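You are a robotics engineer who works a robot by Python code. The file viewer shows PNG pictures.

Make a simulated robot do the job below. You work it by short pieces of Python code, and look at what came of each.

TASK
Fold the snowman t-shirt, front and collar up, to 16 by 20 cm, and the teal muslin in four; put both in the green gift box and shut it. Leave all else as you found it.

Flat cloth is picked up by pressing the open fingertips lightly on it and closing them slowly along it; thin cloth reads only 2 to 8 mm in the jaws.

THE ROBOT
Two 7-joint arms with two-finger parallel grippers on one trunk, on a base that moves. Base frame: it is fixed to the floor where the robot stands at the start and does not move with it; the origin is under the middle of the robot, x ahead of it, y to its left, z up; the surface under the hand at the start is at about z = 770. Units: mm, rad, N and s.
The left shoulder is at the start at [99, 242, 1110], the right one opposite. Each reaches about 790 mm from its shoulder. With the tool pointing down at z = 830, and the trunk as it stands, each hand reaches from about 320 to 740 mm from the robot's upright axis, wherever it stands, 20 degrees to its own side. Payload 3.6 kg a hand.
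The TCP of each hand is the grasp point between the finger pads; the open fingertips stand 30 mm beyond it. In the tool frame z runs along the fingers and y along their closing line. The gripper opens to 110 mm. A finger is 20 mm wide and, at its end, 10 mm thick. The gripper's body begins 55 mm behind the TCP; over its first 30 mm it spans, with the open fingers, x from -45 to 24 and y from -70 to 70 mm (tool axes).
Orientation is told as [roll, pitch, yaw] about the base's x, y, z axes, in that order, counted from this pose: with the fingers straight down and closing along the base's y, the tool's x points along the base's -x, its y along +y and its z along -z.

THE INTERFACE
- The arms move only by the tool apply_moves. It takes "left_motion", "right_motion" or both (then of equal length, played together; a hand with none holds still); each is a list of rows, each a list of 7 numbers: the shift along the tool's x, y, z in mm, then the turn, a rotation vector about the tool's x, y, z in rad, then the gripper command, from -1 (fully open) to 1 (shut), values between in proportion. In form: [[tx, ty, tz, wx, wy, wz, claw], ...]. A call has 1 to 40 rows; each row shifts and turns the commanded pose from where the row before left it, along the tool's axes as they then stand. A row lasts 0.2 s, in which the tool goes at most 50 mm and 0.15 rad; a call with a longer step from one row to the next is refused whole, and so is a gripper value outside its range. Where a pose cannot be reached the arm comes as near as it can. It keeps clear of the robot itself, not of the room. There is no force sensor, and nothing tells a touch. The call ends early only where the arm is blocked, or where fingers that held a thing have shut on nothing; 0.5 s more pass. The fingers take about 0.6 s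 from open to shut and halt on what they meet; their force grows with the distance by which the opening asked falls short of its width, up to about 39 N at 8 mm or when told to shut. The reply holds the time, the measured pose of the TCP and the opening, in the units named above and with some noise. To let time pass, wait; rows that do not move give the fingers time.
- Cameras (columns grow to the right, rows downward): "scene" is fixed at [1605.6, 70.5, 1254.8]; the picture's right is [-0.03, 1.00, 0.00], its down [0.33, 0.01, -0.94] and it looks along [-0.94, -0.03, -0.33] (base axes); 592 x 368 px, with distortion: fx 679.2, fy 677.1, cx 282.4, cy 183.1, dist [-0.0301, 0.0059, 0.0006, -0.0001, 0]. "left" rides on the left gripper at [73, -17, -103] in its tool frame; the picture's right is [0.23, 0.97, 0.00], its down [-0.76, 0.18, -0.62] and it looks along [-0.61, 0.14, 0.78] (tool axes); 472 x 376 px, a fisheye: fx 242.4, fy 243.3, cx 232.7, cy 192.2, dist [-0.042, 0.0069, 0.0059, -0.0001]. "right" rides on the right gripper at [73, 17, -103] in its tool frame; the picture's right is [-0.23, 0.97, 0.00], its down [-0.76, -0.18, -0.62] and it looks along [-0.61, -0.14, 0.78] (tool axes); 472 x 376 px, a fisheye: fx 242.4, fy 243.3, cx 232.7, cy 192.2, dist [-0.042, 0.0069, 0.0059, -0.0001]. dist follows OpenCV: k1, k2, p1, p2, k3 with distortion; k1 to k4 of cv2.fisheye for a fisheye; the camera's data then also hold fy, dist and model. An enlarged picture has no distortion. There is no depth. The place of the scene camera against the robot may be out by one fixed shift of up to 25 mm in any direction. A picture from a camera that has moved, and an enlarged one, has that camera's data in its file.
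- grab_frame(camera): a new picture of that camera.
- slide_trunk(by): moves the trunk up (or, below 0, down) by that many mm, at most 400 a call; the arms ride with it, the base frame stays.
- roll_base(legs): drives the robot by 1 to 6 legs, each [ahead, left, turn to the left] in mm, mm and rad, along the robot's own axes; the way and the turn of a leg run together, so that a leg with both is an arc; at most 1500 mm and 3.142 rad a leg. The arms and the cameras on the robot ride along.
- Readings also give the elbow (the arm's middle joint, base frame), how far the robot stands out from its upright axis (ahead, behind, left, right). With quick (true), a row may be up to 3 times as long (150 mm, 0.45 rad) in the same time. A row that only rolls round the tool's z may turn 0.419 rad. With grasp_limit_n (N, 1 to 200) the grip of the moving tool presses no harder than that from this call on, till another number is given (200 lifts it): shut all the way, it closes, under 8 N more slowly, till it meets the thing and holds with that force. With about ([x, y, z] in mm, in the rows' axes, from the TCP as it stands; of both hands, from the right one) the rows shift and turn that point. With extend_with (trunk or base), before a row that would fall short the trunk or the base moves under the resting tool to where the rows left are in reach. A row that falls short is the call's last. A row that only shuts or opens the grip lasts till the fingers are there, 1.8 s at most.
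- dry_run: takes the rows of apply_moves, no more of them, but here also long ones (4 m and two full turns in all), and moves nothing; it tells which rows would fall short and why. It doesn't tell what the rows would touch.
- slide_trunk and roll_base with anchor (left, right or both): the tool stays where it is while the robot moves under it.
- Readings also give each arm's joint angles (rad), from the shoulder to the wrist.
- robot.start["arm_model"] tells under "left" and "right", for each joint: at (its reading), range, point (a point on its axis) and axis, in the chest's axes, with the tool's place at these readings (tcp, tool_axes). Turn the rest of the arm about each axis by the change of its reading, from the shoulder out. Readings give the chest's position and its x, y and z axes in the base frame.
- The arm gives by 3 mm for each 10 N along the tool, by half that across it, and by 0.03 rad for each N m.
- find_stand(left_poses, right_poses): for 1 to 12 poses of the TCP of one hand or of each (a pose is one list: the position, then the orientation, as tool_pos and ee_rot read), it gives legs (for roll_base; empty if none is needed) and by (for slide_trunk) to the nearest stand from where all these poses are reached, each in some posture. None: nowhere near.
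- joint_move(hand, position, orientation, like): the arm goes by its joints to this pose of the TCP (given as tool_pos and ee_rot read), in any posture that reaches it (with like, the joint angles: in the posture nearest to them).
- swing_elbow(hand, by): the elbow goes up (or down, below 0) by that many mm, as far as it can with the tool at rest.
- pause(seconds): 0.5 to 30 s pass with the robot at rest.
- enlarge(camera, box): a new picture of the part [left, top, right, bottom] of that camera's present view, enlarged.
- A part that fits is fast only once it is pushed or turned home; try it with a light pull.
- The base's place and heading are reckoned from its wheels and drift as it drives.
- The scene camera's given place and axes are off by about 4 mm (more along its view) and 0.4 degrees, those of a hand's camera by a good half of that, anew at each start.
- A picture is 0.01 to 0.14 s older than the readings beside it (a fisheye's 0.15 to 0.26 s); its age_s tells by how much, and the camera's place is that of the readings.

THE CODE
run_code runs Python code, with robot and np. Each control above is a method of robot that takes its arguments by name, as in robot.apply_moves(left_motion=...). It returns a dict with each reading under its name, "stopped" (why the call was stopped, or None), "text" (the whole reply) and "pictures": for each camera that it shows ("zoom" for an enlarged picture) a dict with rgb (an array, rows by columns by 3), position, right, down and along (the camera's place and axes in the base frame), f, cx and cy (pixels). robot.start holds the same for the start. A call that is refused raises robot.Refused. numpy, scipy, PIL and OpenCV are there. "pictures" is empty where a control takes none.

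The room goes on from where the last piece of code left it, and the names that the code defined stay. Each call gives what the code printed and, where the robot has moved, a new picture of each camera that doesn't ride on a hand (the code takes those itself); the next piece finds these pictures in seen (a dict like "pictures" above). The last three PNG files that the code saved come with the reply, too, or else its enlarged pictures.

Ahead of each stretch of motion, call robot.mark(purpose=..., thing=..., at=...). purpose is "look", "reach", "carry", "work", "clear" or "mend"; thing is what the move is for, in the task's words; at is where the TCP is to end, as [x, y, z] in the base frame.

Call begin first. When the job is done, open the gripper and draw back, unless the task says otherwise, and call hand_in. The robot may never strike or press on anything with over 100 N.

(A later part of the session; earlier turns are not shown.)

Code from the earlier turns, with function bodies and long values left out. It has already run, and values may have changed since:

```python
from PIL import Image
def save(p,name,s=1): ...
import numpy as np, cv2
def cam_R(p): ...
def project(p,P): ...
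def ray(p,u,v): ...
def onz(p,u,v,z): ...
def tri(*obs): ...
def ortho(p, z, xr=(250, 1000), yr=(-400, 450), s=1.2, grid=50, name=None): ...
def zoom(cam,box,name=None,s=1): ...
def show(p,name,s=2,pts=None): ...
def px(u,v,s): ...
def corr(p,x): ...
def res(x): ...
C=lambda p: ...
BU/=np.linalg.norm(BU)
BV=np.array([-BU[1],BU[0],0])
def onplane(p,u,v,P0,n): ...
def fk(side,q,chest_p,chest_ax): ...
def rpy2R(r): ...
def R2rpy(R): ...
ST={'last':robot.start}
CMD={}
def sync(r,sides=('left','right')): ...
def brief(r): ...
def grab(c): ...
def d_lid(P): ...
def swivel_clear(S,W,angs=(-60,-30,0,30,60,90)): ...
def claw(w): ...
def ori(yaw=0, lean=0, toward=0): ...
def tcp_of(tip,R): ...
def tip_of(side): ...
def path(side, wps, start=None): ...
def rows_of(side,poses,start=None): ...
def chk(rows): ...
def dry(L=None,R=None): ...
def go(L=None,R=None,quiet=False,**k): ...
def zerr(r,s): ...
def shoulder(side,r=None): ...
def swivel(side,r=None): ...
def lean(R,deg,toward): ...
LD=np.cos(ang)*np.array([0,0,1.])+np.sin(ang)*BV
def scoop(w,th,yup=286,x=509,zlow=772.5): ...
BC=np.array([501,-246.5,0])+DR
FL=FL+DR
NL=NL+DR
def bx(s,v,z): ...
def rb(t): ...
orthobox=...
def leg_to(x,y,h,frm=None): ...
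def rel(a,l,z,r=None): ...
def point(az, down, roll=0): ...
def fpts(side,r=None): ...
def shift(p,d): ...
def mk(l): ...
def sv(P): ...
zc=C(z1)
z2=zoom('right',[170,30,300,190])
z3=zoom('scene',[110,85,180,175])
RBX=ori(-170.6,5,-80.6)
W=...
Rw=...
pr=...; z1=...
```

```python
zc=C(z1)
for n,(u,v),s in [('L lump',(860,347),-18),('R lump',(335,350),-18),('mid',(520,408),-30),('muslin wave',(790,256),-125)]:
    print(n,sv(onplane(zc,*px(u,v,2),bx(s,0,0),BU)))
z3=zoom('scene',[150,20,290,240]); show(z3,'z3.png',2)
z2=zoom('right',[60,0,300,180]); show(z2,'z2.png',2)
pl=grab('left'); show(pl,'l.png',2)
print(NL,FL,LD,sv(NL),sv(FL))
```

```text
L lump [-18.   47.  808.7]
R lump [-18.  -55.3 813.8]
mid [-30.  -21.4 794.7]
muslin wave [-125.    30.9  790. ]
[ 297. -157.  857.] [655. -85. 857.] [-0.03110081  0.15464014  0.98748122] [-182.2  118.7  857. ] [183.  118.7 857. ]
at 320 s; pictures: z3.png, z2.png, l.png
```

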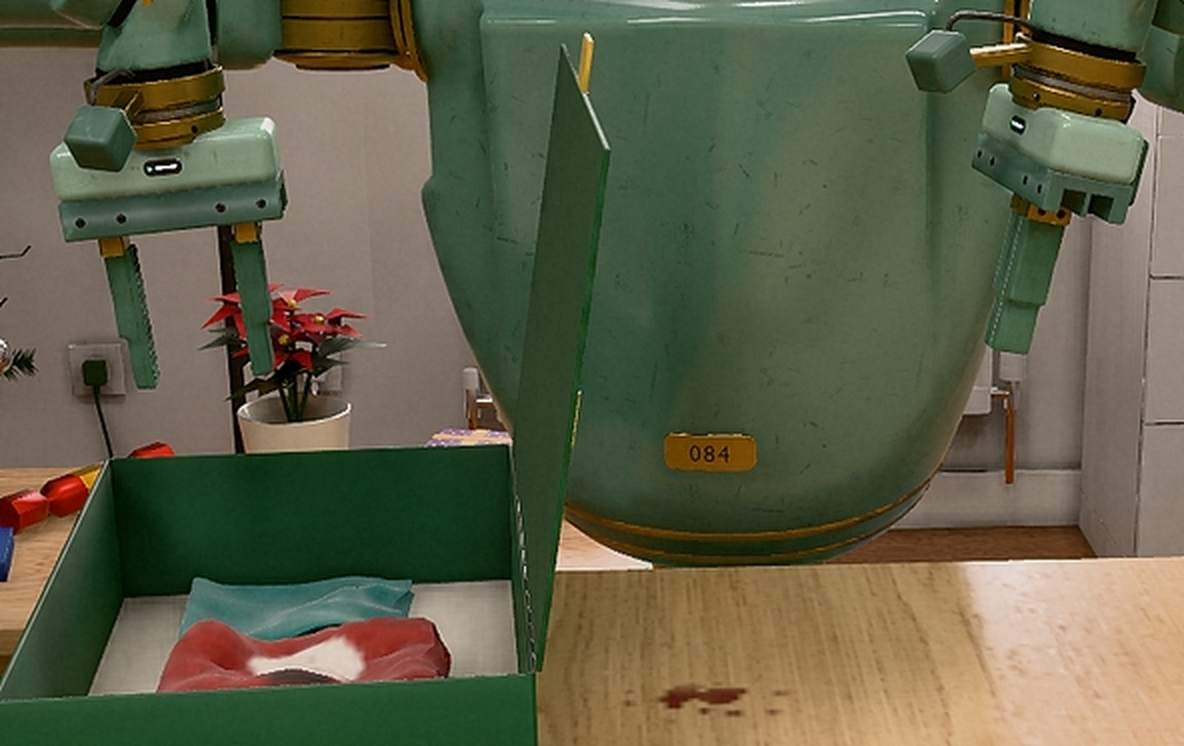

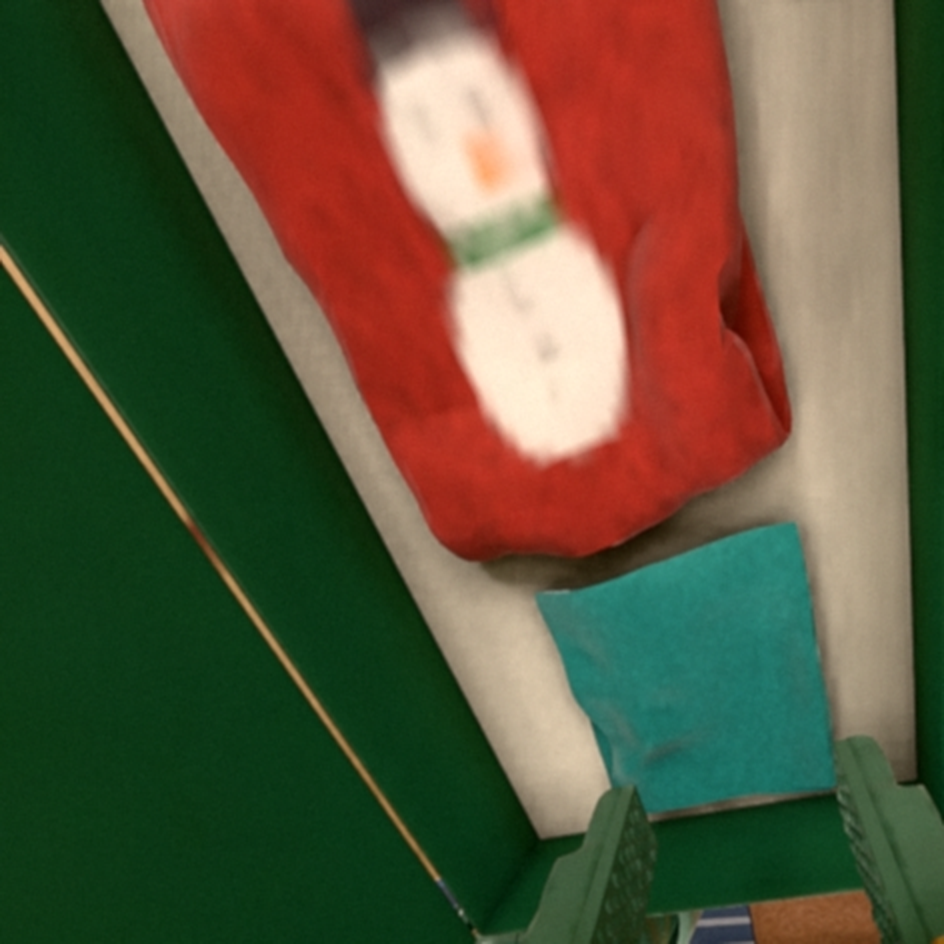

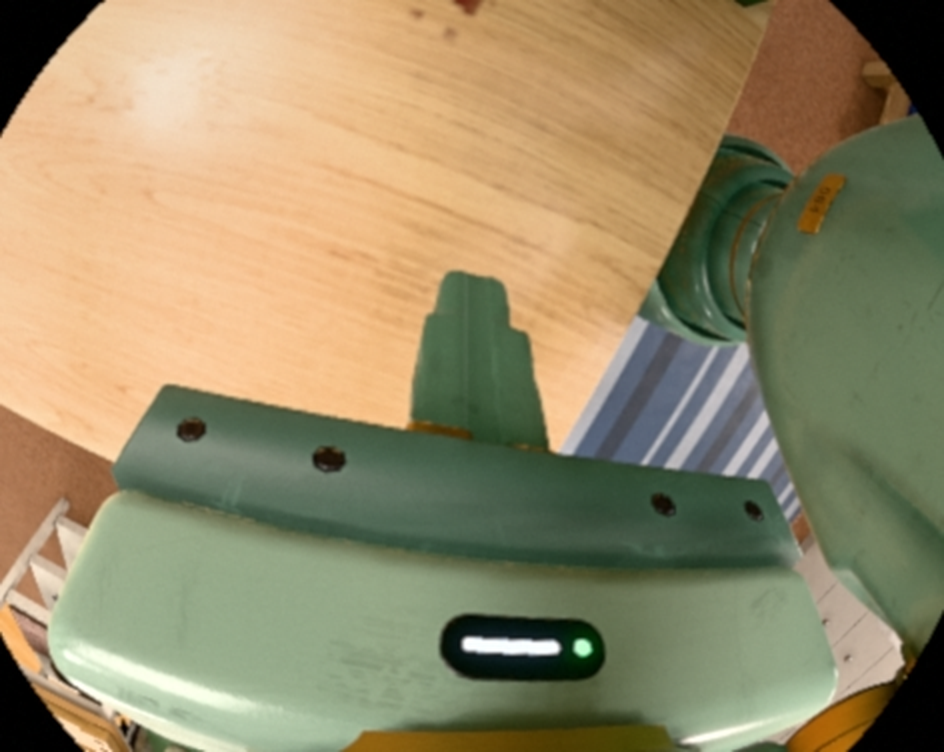

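```python
z4=zoom('scene',[195,22,245,62]); show(z4,'z4.png',2)
zc=C(z3)
for n,(u,v),s in [('far top',(607,150),180),('near top',(562,46),-184),('hinge far',(538,672),180),('hinge near',(511,446),-184),('tab top',(588,36),0),('tab base',(584,90),0)]:
    print(n,sv(onplane(zc,*px(u,v,2),bx(s,0,0),BU)))
f1=onplane(zc,*px(152,388,2),bx(-85,0,0),BU); f2=onplane(zc,*px(258,376,2),bx(-85,0,0),BU); print('right tips scene',sv((f1+f2)/2),'told',sv(np.array(ST['last']['right_tool_pos'])+30*CMD['right'][1][:,2]))
```

```text
far top [ 180.   146.8 1091.9]
near top [-184.   150.3 1091.2]
hinge far [180.  109.9 854.3]
hinge near [-184.   112.6  853.5]
tab top [   0.   152.5 1118.3]
tab base [  -0.   149.9 1091.9]
right tips scene [-85.  -54.  926.4] told [-95.5 -58.4 931.5]
at 320 s; pictures: z4.png
```

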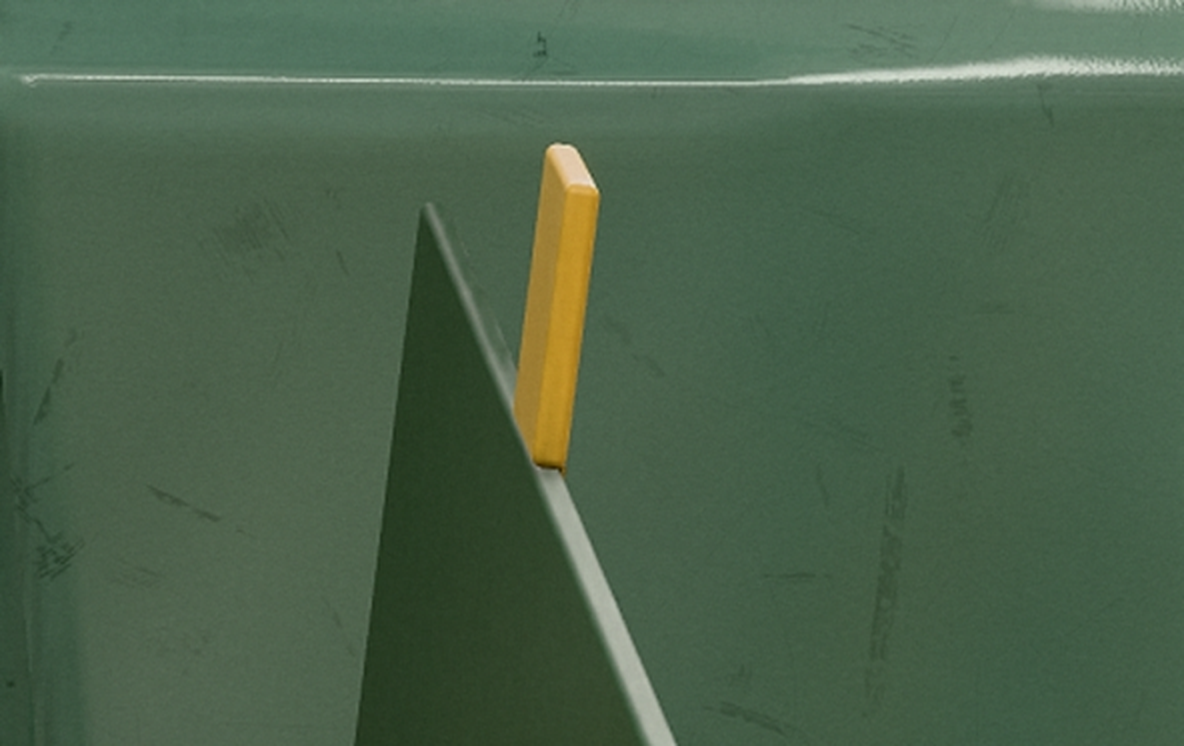

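```python
ya=np.radians(9.6); U=np.array([np.cos(ya),np.sin(ya),0]); V=np.array([-np.sin(ya),np.cos(ya),0]); Z=np.array([0,0,1.])
H0=bx(-4,106,857.5)
def lidpose(phi,rho,t=8,off=0,beta=45,lag=0,back=0):
    f=np.radians(phi); rh=-V*np.cos(f)+Z*np.sin(f); nh=V*np.sin(f)+Z*np.cos(f)
    g=np.radians(phi+lag); r2=-V*np.cos(g)+Z*np.sin(g); n2=V*np.sin(g)+Z*np.cos(g)
    b=np.radians(beta); tz=-r2*np.cos(b)+U*np.sin(b); ty=-n2; tx=np.cross(ty,tz)
    R=np.stack([tx,ty,tz],1)
    return H0+rho*rh+t*U+off*nh-back*tz,R
S=shoulder('right',ST['last']); print(S)
for beta in (35,45,55):
    print('beta',beta)
    for phi,lag in [(99,0),(75,3),(50,7),(25,11),(0,15)]:
        p,R=lidpose(phi,246,beta=beta,lag=lag); Wp=p-222*R[:,2]; print('  ',phi,p.round(),Wp.round(),round(np.linalg.norm(Wp-S)))
def mkall(b0,b1):
    pg,Rg=lidpose(99,244,beta=b0,back=60)
    w=[(3,bx(-85,-10,1040),lean(ori(-170.6,0,0),b0*.4,189.6),40),(3,bx(-65,85,1135),lean(ori(-170.6,0,0),b0*.8,189.6),34),(2,pg,Rg,30),(2,*lidpose(99,244,beta=b0),24)]
    for k,phi in enumerate(np.linspace(99,0,8)[1:]):
        w.append((2,*lidpose(phi,246,off=-10,beta=b0+(b1-b0)*(k+1)/7,lag=15*(k+1)/7),20))
    w.append((2,*lidpose(0,252,off=-10,beta=b1,lag=15,back=70),30))
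    return path('right',w)
for b0,b1 in [(45,45),(35,45),(35,35),(50,35)]:
    print(b0,b1); dry(None,mkall(b0,b1))
```

```text
[  92.25802266 -297.31653301 1110.1       ]
beta 35
   99 [ 476.  -95. 1100.] [ 345.  -88. 1280.] 370
   75 [ 493. -196. 1095.] [ 373. -254. 1273.] 328
   50 [ 508. -289. 1046.] [ 399. -408. 1198.] 338
   25 [ 519. -353.  961.] [ 418. -519. 1068.] 397
   0 [ 523. -376.  858.] [ 427. -570.  905.] 478
beta 45
   99 [ 476.  -95. 1100.] [ 317.  -97. 1256.] 334
   75 [ 493. -196. 1095.] [ 343. -254. 1249.] 290
   50 [ 508. -289. 1046.] [ 368. -399. 1178.] 302
   25 [ 519. -353.  961.] [ 386. -504. 1054.] 363
   0 [ 523. -376.  858.] [ 394. -551.  898.] 447
beta 55
   99 [ 476.  -95. 1100.] [ 293. -106. 1226.] 301
   75 [ 493. -196. 1095.] [ 318. -252. 1220.] 255
   50 [ 508. -289. 1046.] [ 341. -388. 1153.] 268
   25 [ 519. -353.  961.] [ 357. -485. 1036.] 333
   0 [ 523. -376.  858.] [ 364. -527.  890.] 418
45 45
R (np.float64(50.3), np.float64(0.112), 26)
right hand would fall short: row 8 (row 8: the arm would meet the robot's body; short by 12.0 mm and 0.052 rad; another posture of the arm reaches the last pose; with extend_with the robot looks for a place from which the rows are in reach)
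35 45
R (np.float64(50.3), np.float64(0.105), 26)
every row is in reach
35 35
R (np.float64(50.8), np.float64(0.105), 26)
every row is in reach
50 35
R (np.float64(50.8), np.float64(0.12), 26)
right hand would fall short: row 8 (row 8: the arm would meet the robot's body; short by 27.0 mm and 0.105 rad; another posture of the arm reaches the last pose; with extend_with the robot looks for a place from which the rows are in reach)
at 320 s; pictures: scene
```

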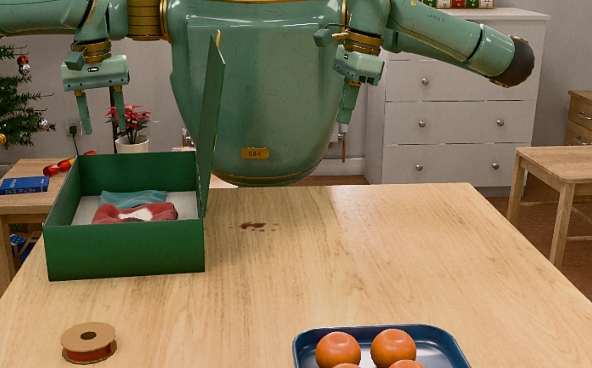

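```python
def dl(P,phi=99):
    f=np.radians(phi); rh=-V*np.cos(f)+Z*np.sin(f); P=np.atleast_2d(P)-H0
    a=np.clip(P@U,-183,183); b=np.clip(P@rh,0,241); d=np.linalg.norm(P-a[:,None]*U-b[:,None]*rh,axis=1)
    a=np.clip(P@U,-22,22); b=np.clip(P@rh,0,269); return np.minimum(d,np.linalg.norm(P-a[:,None]*U-b[:,None]*rh,axis=1))
def hp(p,R,g):
    L=[[x,s*(g/2+t),z] for x in(-10,10) for s in(-1,1) for t,z in((1,30),(12,30),(16,0),(16,-50))]+[[x,y,z] for x in(-45,24) for y in (-60,0,60) for z in(-55,-110)]+[[73,17,-103],[95,17,-110]]
    return p+np.array(L)@R.T
pg,Rg=lidpose(99,246,beta=35,back=55)
Rw=path('right',[(4,bx(-82,-15,1045),lean(ori(-170.5,0,0),13,189.6),44),(4,bx(-58,80,1135),lean(ori(-170.4,3,99.6),28,189.6),36),(3,pg,Rg,30)])
print([int(dl(hp(*w)).min()) for w in Rw], sv(pg))
if dry(None,Rw):
    robot.mark(purpose='reach',thing='lid of the green gift box',at=[float(v) for v in Rw[-1][0].round()])
    r=go(None,Rw)
    pr=grab('right')
    tabpts=[lidpose(99,rho,t=t)[0] for rho in(240.5,268) for t in(-20,20)]+[lidpose(99,240.5,t=t)[0] for t in(-182,-100,100,182)]
    show(pr,'r.png',2,tabpts)
    z3=zoom('scene',[160,0,290,80]); show(z3,'z3.png',2)
```

```text
[135, 127, 116, 103, 92, 84, 63, 47, 29, 24, 24] [ -26.1  152.2 1145. ]
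R (np.float64(36.7), np.float64(0.067), 11)
every row is in reach
t 322.9 stopped None base [7.7, -49.9, -0.059] chest [111.3, -50.1, 1116.6]
  left [401.5, 132.5, 977.2] [0.016, 0.206, 1.878] open 0.0 elbow [312.0, 433.2, 1057.8] err [-0.7  1.2 -1.5]
     q [1.395, 1.011, -0.878, 2.468, 2.428, -2.168, -2.196]
  right [424.3, -90.9, 1169.7] [0.201, 0.602, -2.864] open 30.0 elbow [327.0, -368.0, 1306.2] err [-1.5  1.6  0.5]
     q [2.456, 0.293, -1.37, 2.073, -2.224, 2.178, 0.756]
at 323 s; pictures: scene, r.png, z3.png
```

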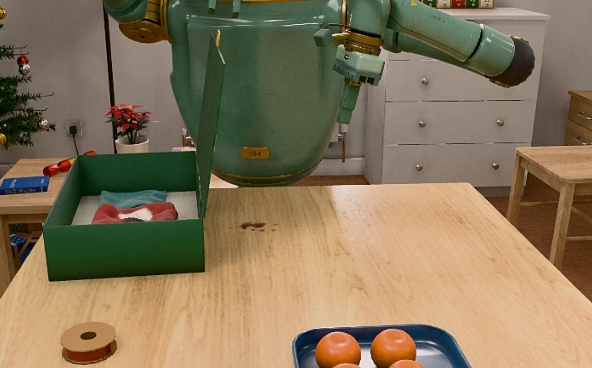

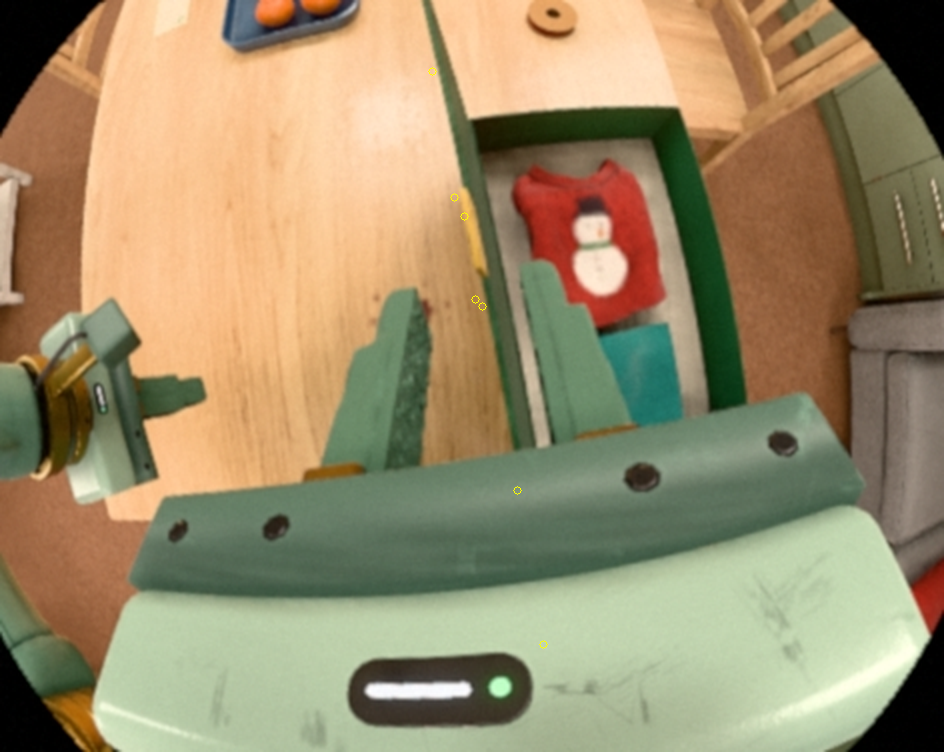

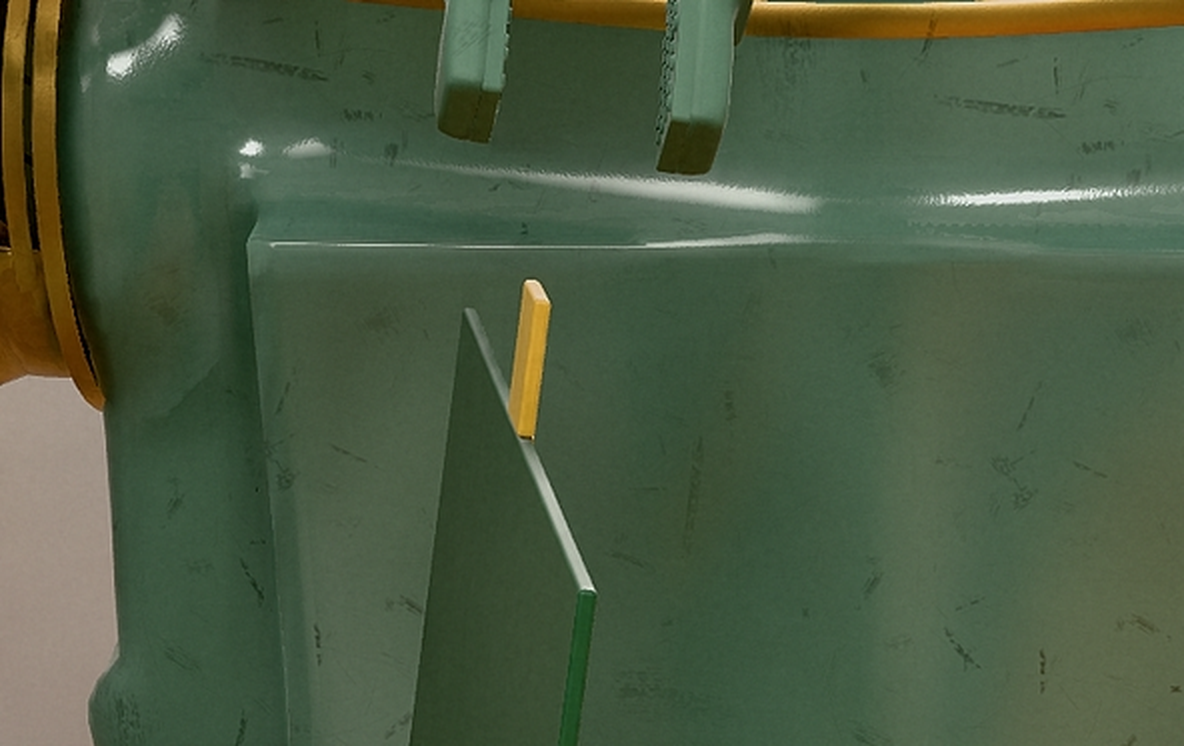

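```python
tp=np.array(ST['last']['right_tool_pos'])+30*Rg[:,2]; Rm=rpy2R(ST['last']['right_ee_rot'])
fp=[np.array(ST['last']['right_tool_pos'])+30*Rm[:,2]+Rm[:,1]*s*16.5+Rm[:,0]*t for s in(-1,1) for t in (-10,10)]
z2=zoom('right',[185,70,295,180]); show(z2,'z2.png',2,tabpts+fp)
z5=zoom('right',[225,40,385,225]); show(z5,'z5.png',2)
orthobox(z5,788,'a.png',s=2.6,sr=(-200,200),vr=(-150,130))
```

```text
at 323 s; pictures: z2.png, z5.png, a.png
```

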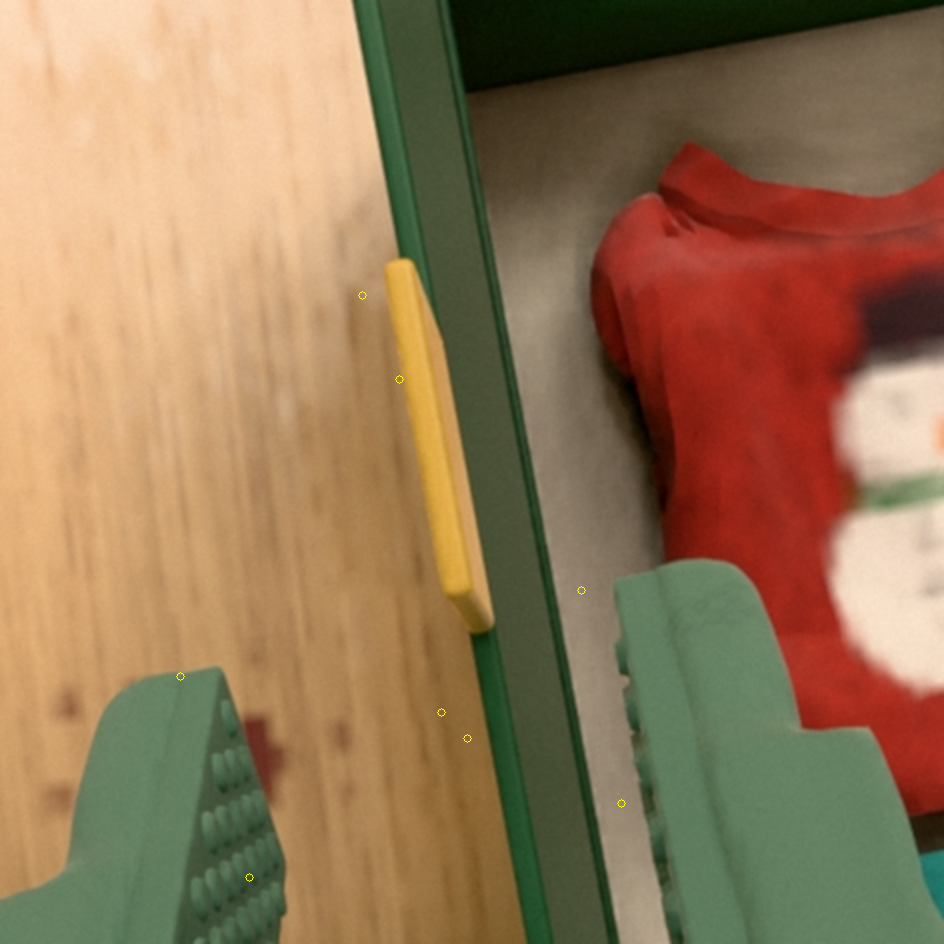

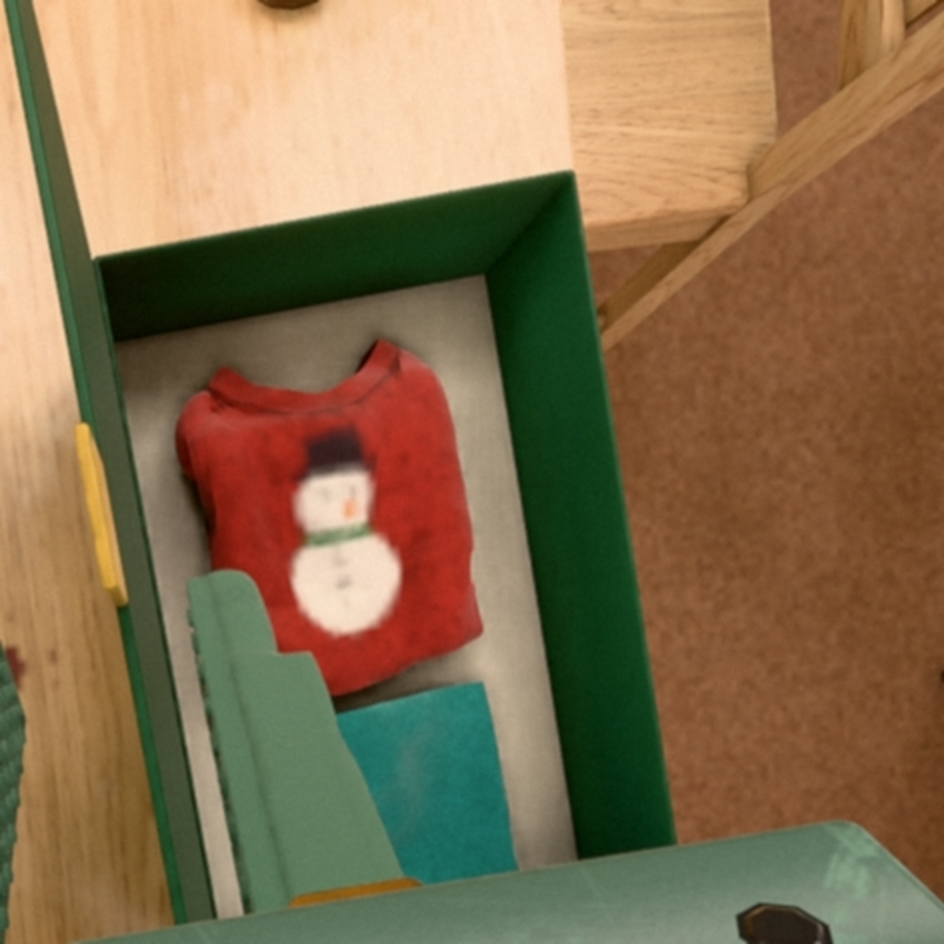

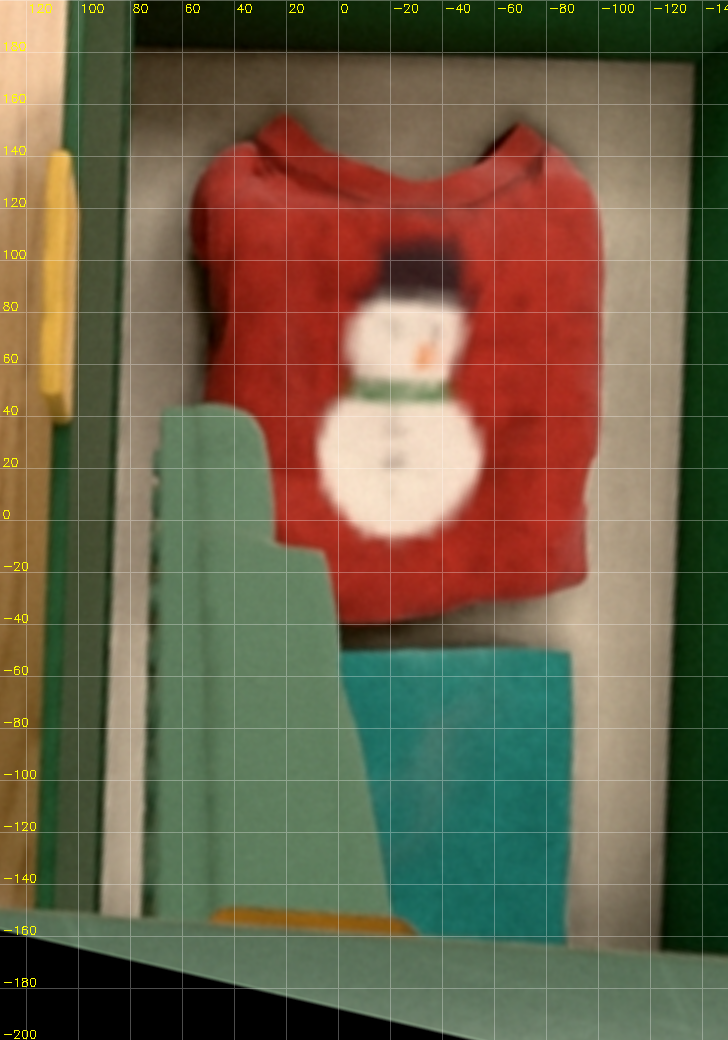

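```python
def uvz(P): P=np.array(P)-H0; return np.array([P@U,P@V,P@Z]).round(1)
for n,(u,v) in [('FR',(573,171)),('FL',(95,259)),('R',(677,843)),('R2',(604,350))]:
    print(n,uvz(onz(z5,*px(u,v,2),857)))
w=[(3,*lidpose(99,246,t=12,off=-3,beta=35),26)]
phis=np.linspace(99,8,9)[1:]
for k,phi in enumerate(phis):
    f=(k+1)/len(phis)
    w.append((3 if k in(0,len(phis)-1) else 2,*lidpose(phi,246+6*max(0,(45-phi)/37),t=12,off=-9,beta=35+5*f,lag=13*f),20))
Rw=path('right',w)
dry(None,Rw)
print(uvz(Rw[-1][0]+30*Rw[-1][1][:,2]), hp(*Rw[-1])[:,2].min())
```

```text
FR [ 197.1 -249.8   -0.5]
FL [196.5  -9.8  -0.5]
R [-140.7 -247.4   -0.5]
R2 [ 109.1 -250.8   -0.5]
R (np.float64(27.8), np.float64(0.085), 21)
every row is in reach
[  12.  -250.8   26.2] 840.6131227269834
at 323 s; pictures: scene
```

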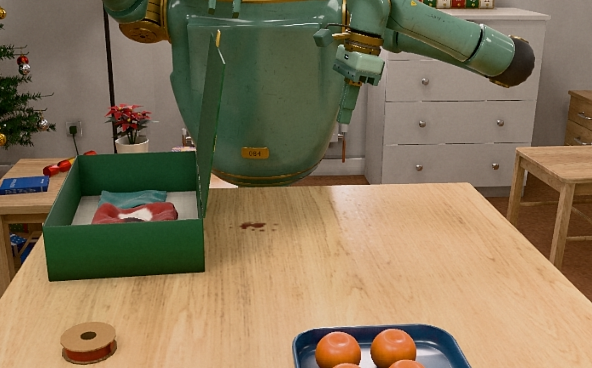

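```python
zb0=zoom('scene',[30,140,230,290])
Rw=path('right',[(3,*lidpose(99,246,t=12,off=-3,beta=35),26),(4,*lidpose(90,246,t=12,off=-9,beta=35.5,lag=1),20)])
robot.mark(purpose='work',thing='lid of the green gift box (shut it)',at=[float(v) for v in lidpose(0,253,t=12,off=-9,beta=40,lag=14,back=30)[0].round()])
r=go(None,Rw)
zb1=zoom('scene',[30,140,230,290]); 
Image.fromarray(np.hstack([zb0['rgb'],zb1['rgb']])).save('a.png')
z3=zoom('scene',[150,0,280,80]); show(z3,'z3.png',2)
z2=zoom('right',[175,80,295,200]); show(z2,'z2.png',1.5)
```

```text
t 325.5 stopped None base [7.7, -49.9, -0.059] chest [111.3, -50.3, 1116.6]
  left [401.5, 132.3, 977.3] [0.016, 0.206, 1.878] open 0.0 elbow [312.0, 433.2, 1057.8] err [-0.7  1.  -1.4]
     q [1.395, 1.011, -0.878, 2.468, 2.428, -2.168, -2.196]
  right [468.3, -142.5, 1128.7] [0.026, 0.622, -2.96] open 20.0 elbow [334.0, -442.2, 1244.0] err [-2.   1.2  0.8]
     q [2.257, 0.543, -1.375, 2.196, -2.292, 1.995, 0.78]
at 326 s; pictures: scene, a.png, z3.png, z2.png
```

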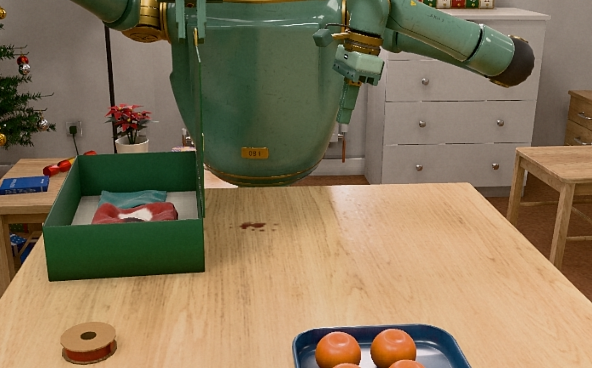

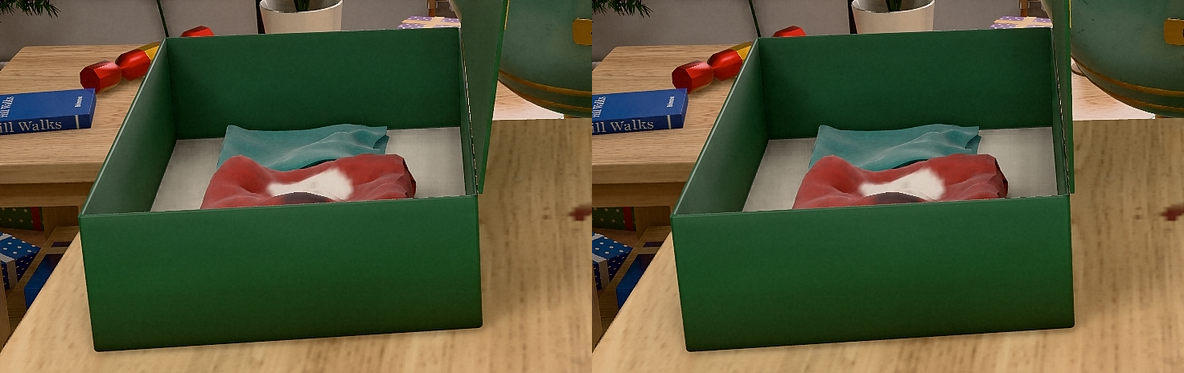

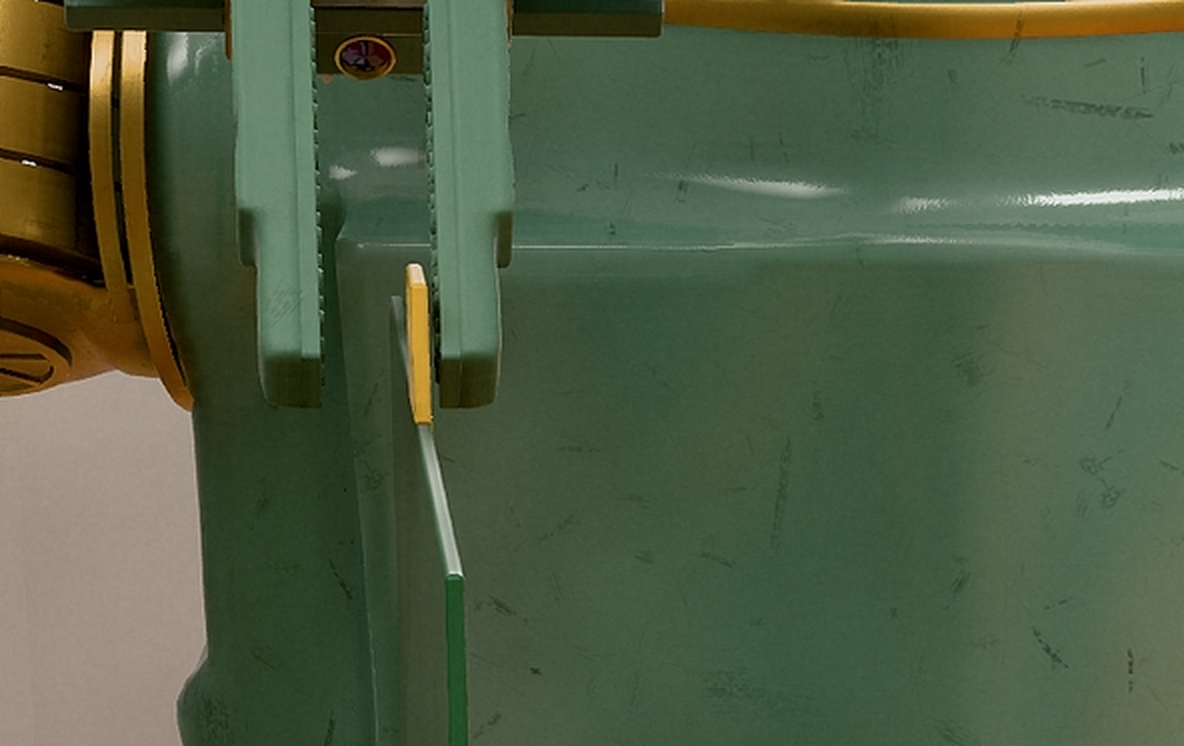

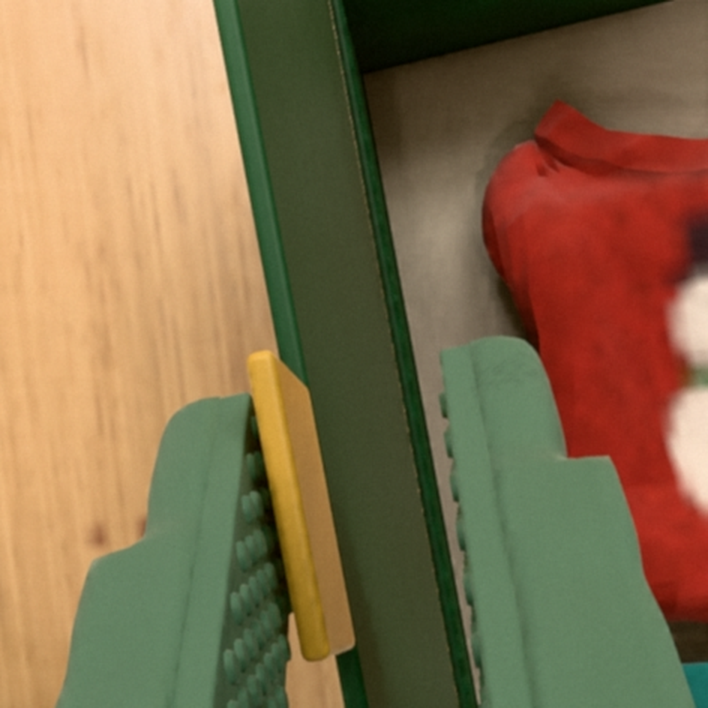

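```python
w=[]
phis=np.linspace(90,7,9)[1:]
for k,phi in enumerate(phis):
    f=(k+1)/len(phis)
    w.append((3 if k in(0,len(phis)-1) else 2,*lidpose(phi,246+5*max(0,(45-phi)/38),t=12,off=-9,beta=35.5+4.5*f,lag=1+11*f),20))
Rw=path('right',w)
if dry(None,Rw):
    r=go(None,Rw)
    zb1=zoom('scene',[10,120,230,290]); show(zb1,'z1.png',2)
    z3=zoom('scene',[20,150,100,210]); show(z3,'z3.png',2)
    z2=zoom('right',[165,70,305,210]); show(z2,'z2.png',2)
```

```text
R (np.float64(25.4), np.float64(0.079), 18)
every row is in reach
t 330.0 stopped None base [7.7, -49.9, -0.059] chest [111.3, -50.4, 1116.6]
  left [401.5, 132.2, 977.3] [0.016, 0.206, 1.878] open 0.0 elbow [312.0, 433.2, 1057.8] err [-0.7  0.9 -1.4]
     q [1.395, 1.011, -0.878, 2.468, 2.428, -2.168, -2.196]
  right [511.9, -401.8, 888.5] [-1.306, 0.213, 2.641] open 20.0 elbow [130.0, -597.1, 1056.1] err [-0.5  1.9  1.9]
     q [0.791, 1.398, -0.986, 1.723, -0.391, 0.84, -0.747]
at 330 s; pictures: scene, z1.png, z3.png, z2.png
```

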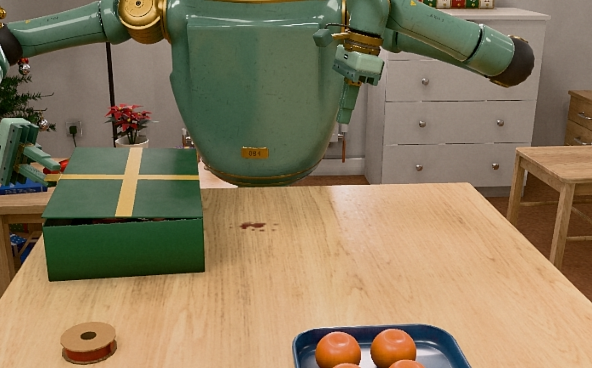

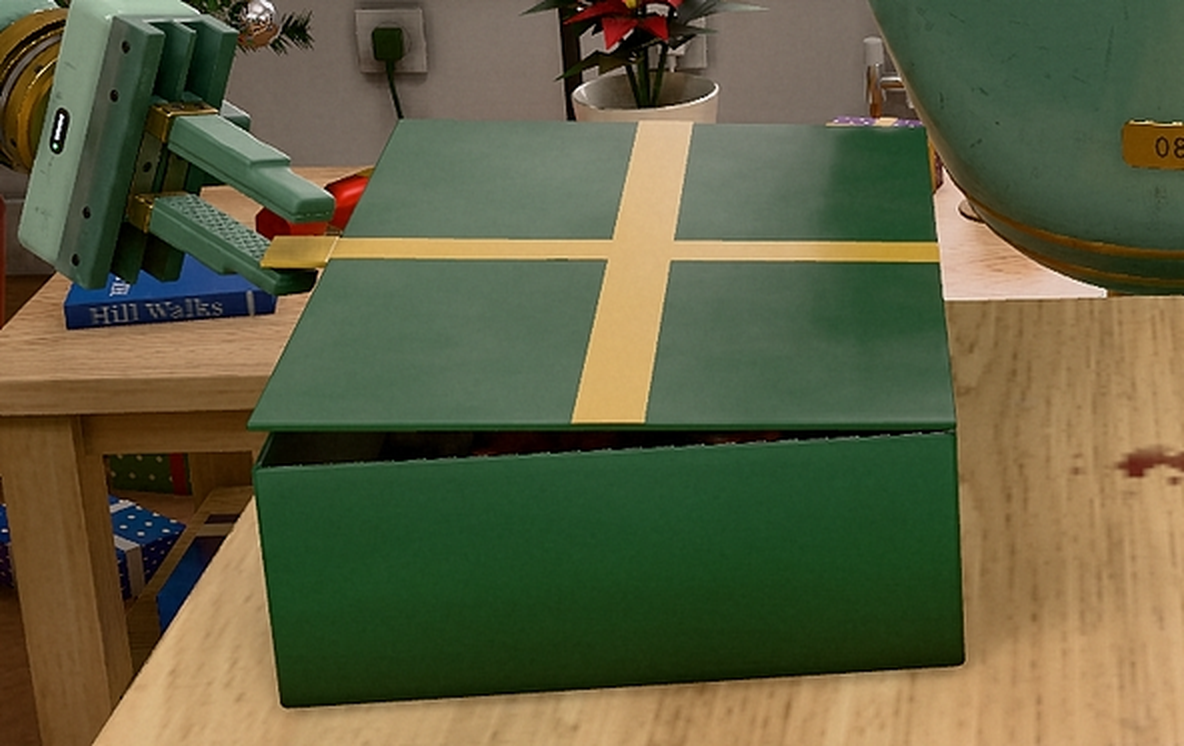

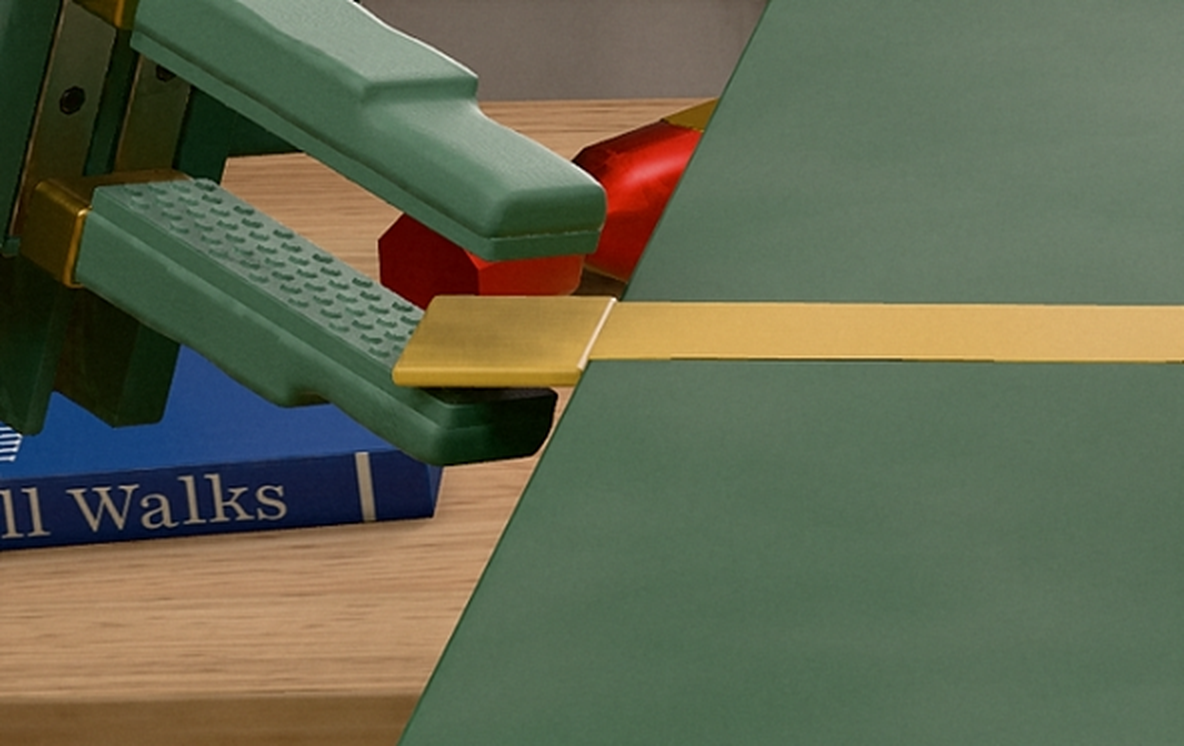

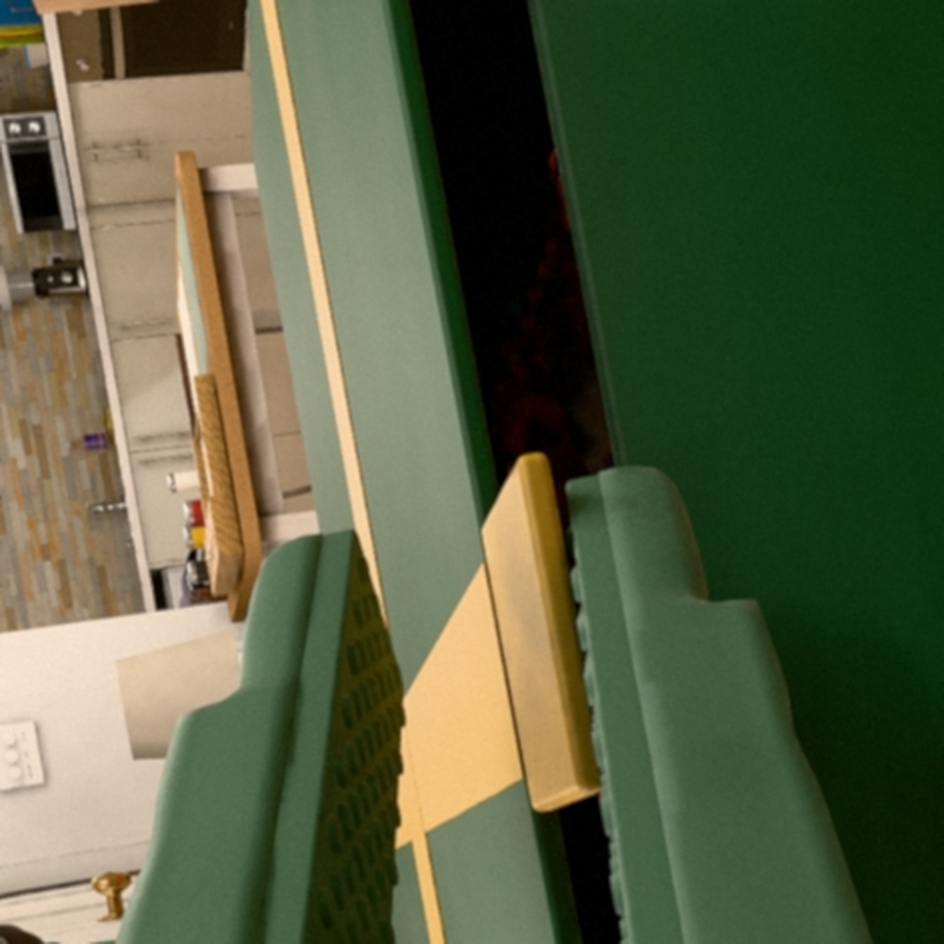

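```python
t0=tip_of('right')
Rw=path('right',[(3,t0+np.array([0,0,-14])-1.5*V,None,20),(3,t0+np.array([0,0,-25])-2*V,None,20)])
r=go(None,Rw,quiet=True)
zb1=zoom('scene',[10,120,230,290]); show(zb1,'z1.png',2)
z3=zoom('scene',[30,195,110,245]); show(z3,'z3.png',2)
z2=zoom('right',[165,70,305,210]); show(z2,'z2.png',2)
```

```text
at 332 s; pictures: scene, z1.png, z3.png, z2.png
```

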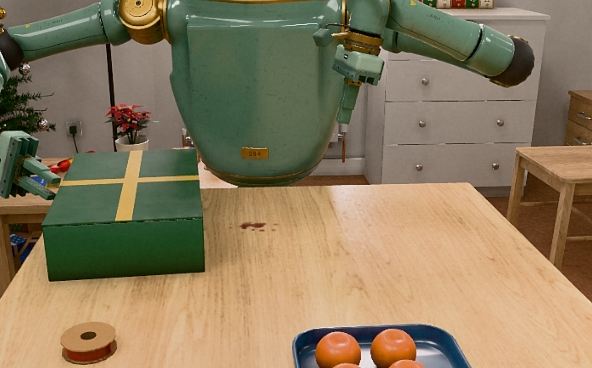

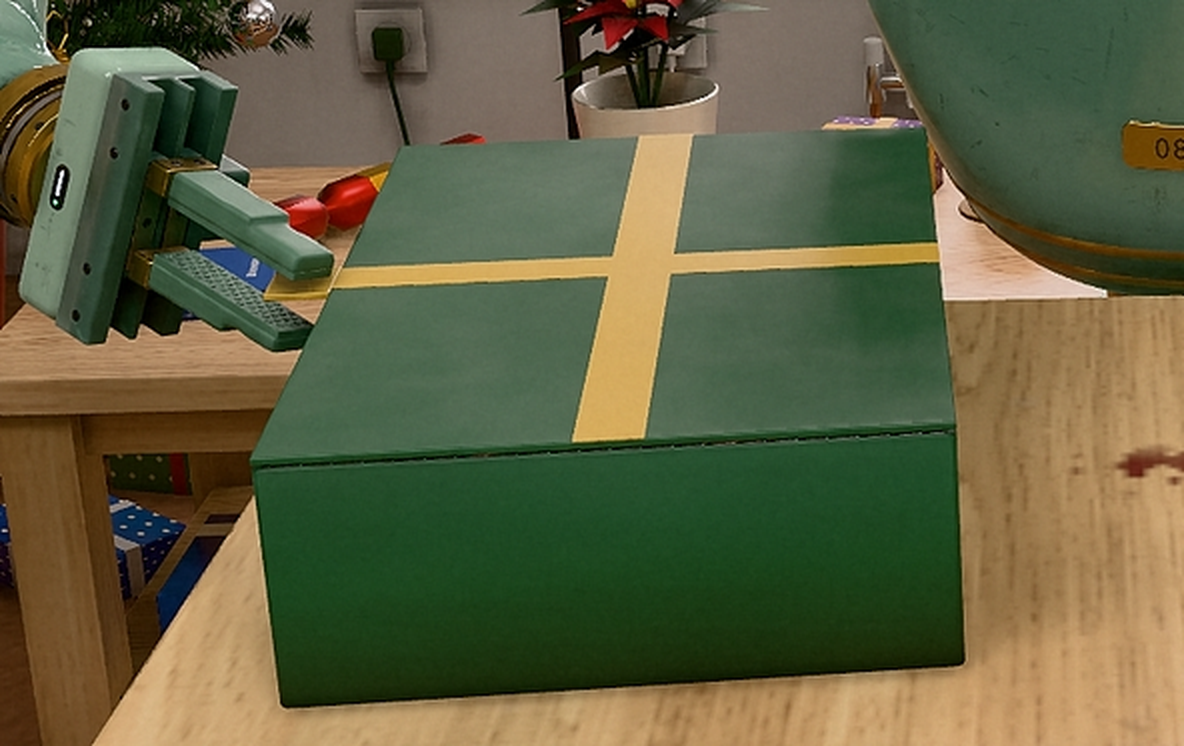

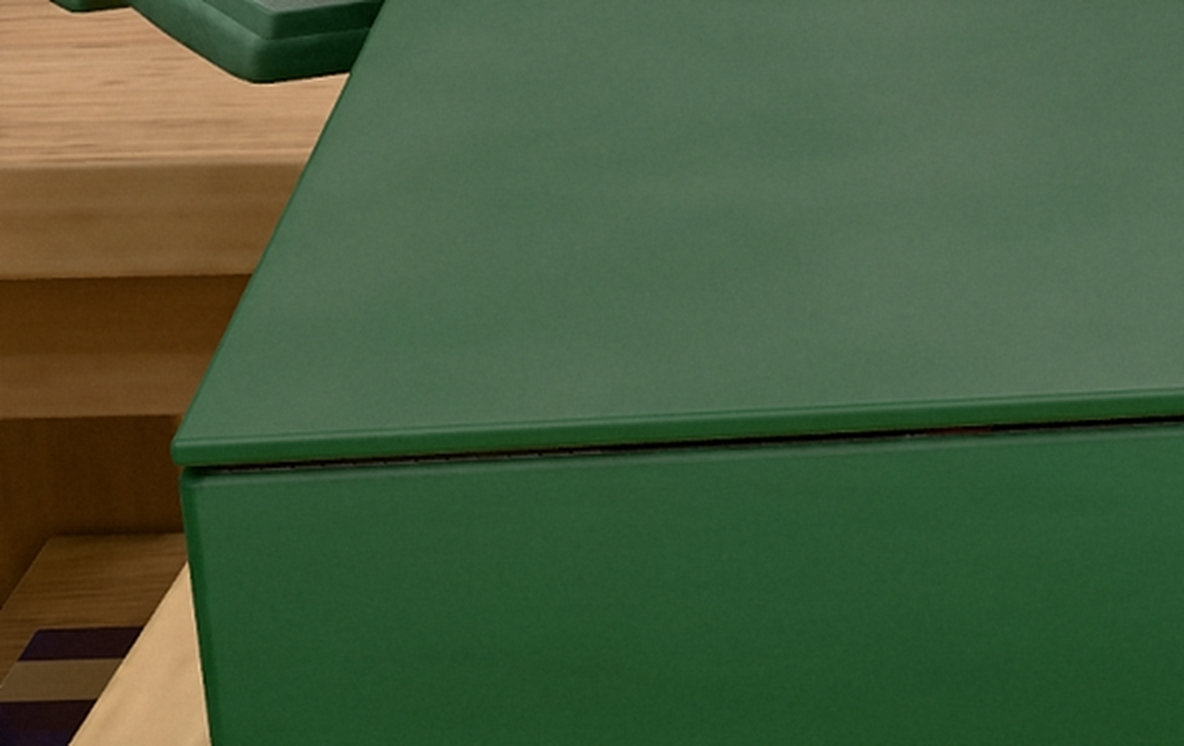

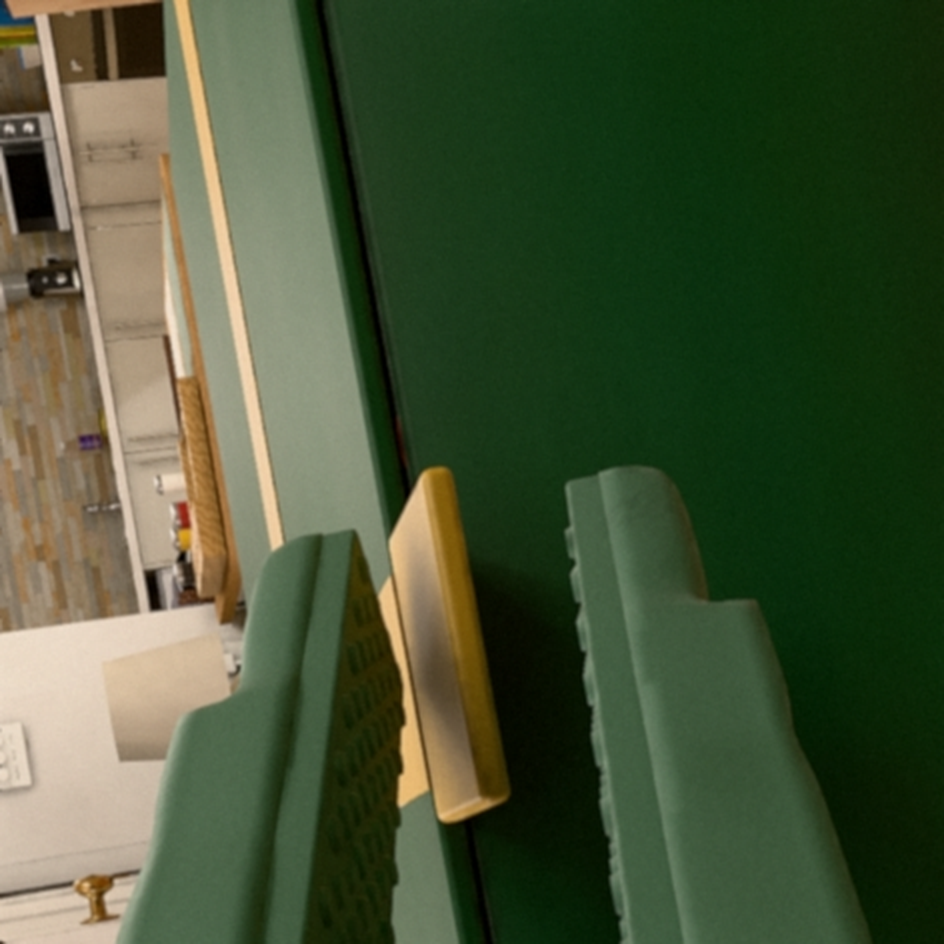

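```python
t0=tip_of('right'); Rr=CMD['right'][1]
Rw=path('right',[(3,t0-50*Rr[:,2]+np.array([0,0,-6]),None,28),(5,t0-115*Rr[:,2]+np.array([0,0,50]),None,110)])
Lw=path('left',[(8,None,None,110)])
if dry(Lw,Rw):
    robot.mark(purpose='clear',thing='lid of the green gift box',at=[float(v) for v in Rw[-1][0].round()])
    r=go(Lw,Rw)
    ps=grab('scene'); show(ps,'s.png',2)
    pr=grab('right'); show(pr,'r.png',2)
    z3=zoom('scene',[30,190,220,290]); show(z3,'z3.png',2)
```

```text
L (np.float64(0.0), np.float64(0.0), 8)
R (np.float64(23.7), np.float64(0.0), 8)
every row is in reach
t 334.2 stopped None base [7.7, -49.9, -0.059] chest [111.4, -50.4, 1115.9]
  left [400.8, 134.7, 977.3] [0.021, 0.203, 1.878] open 109.9 elbow [310.1, 435.2, 1058.9] err [-1.4  3.4 -1.4]
     q [1.396, 1.021, -0.874, 2.468, 2.436, -2.166, -2.203]
  right [453.3, -499.0, 941.9] [-1.306, 0.211, 2.639] open 109.9 elbow [82.0, -604.0, 1128.8] err [-0.4  1.2  1.6]
     q [0.766, 1.688, -1.028, 1.651, -0.272, 1.211, -0.991]
at 334 s; pictures: scene, s.png, r.png, z3.png
```

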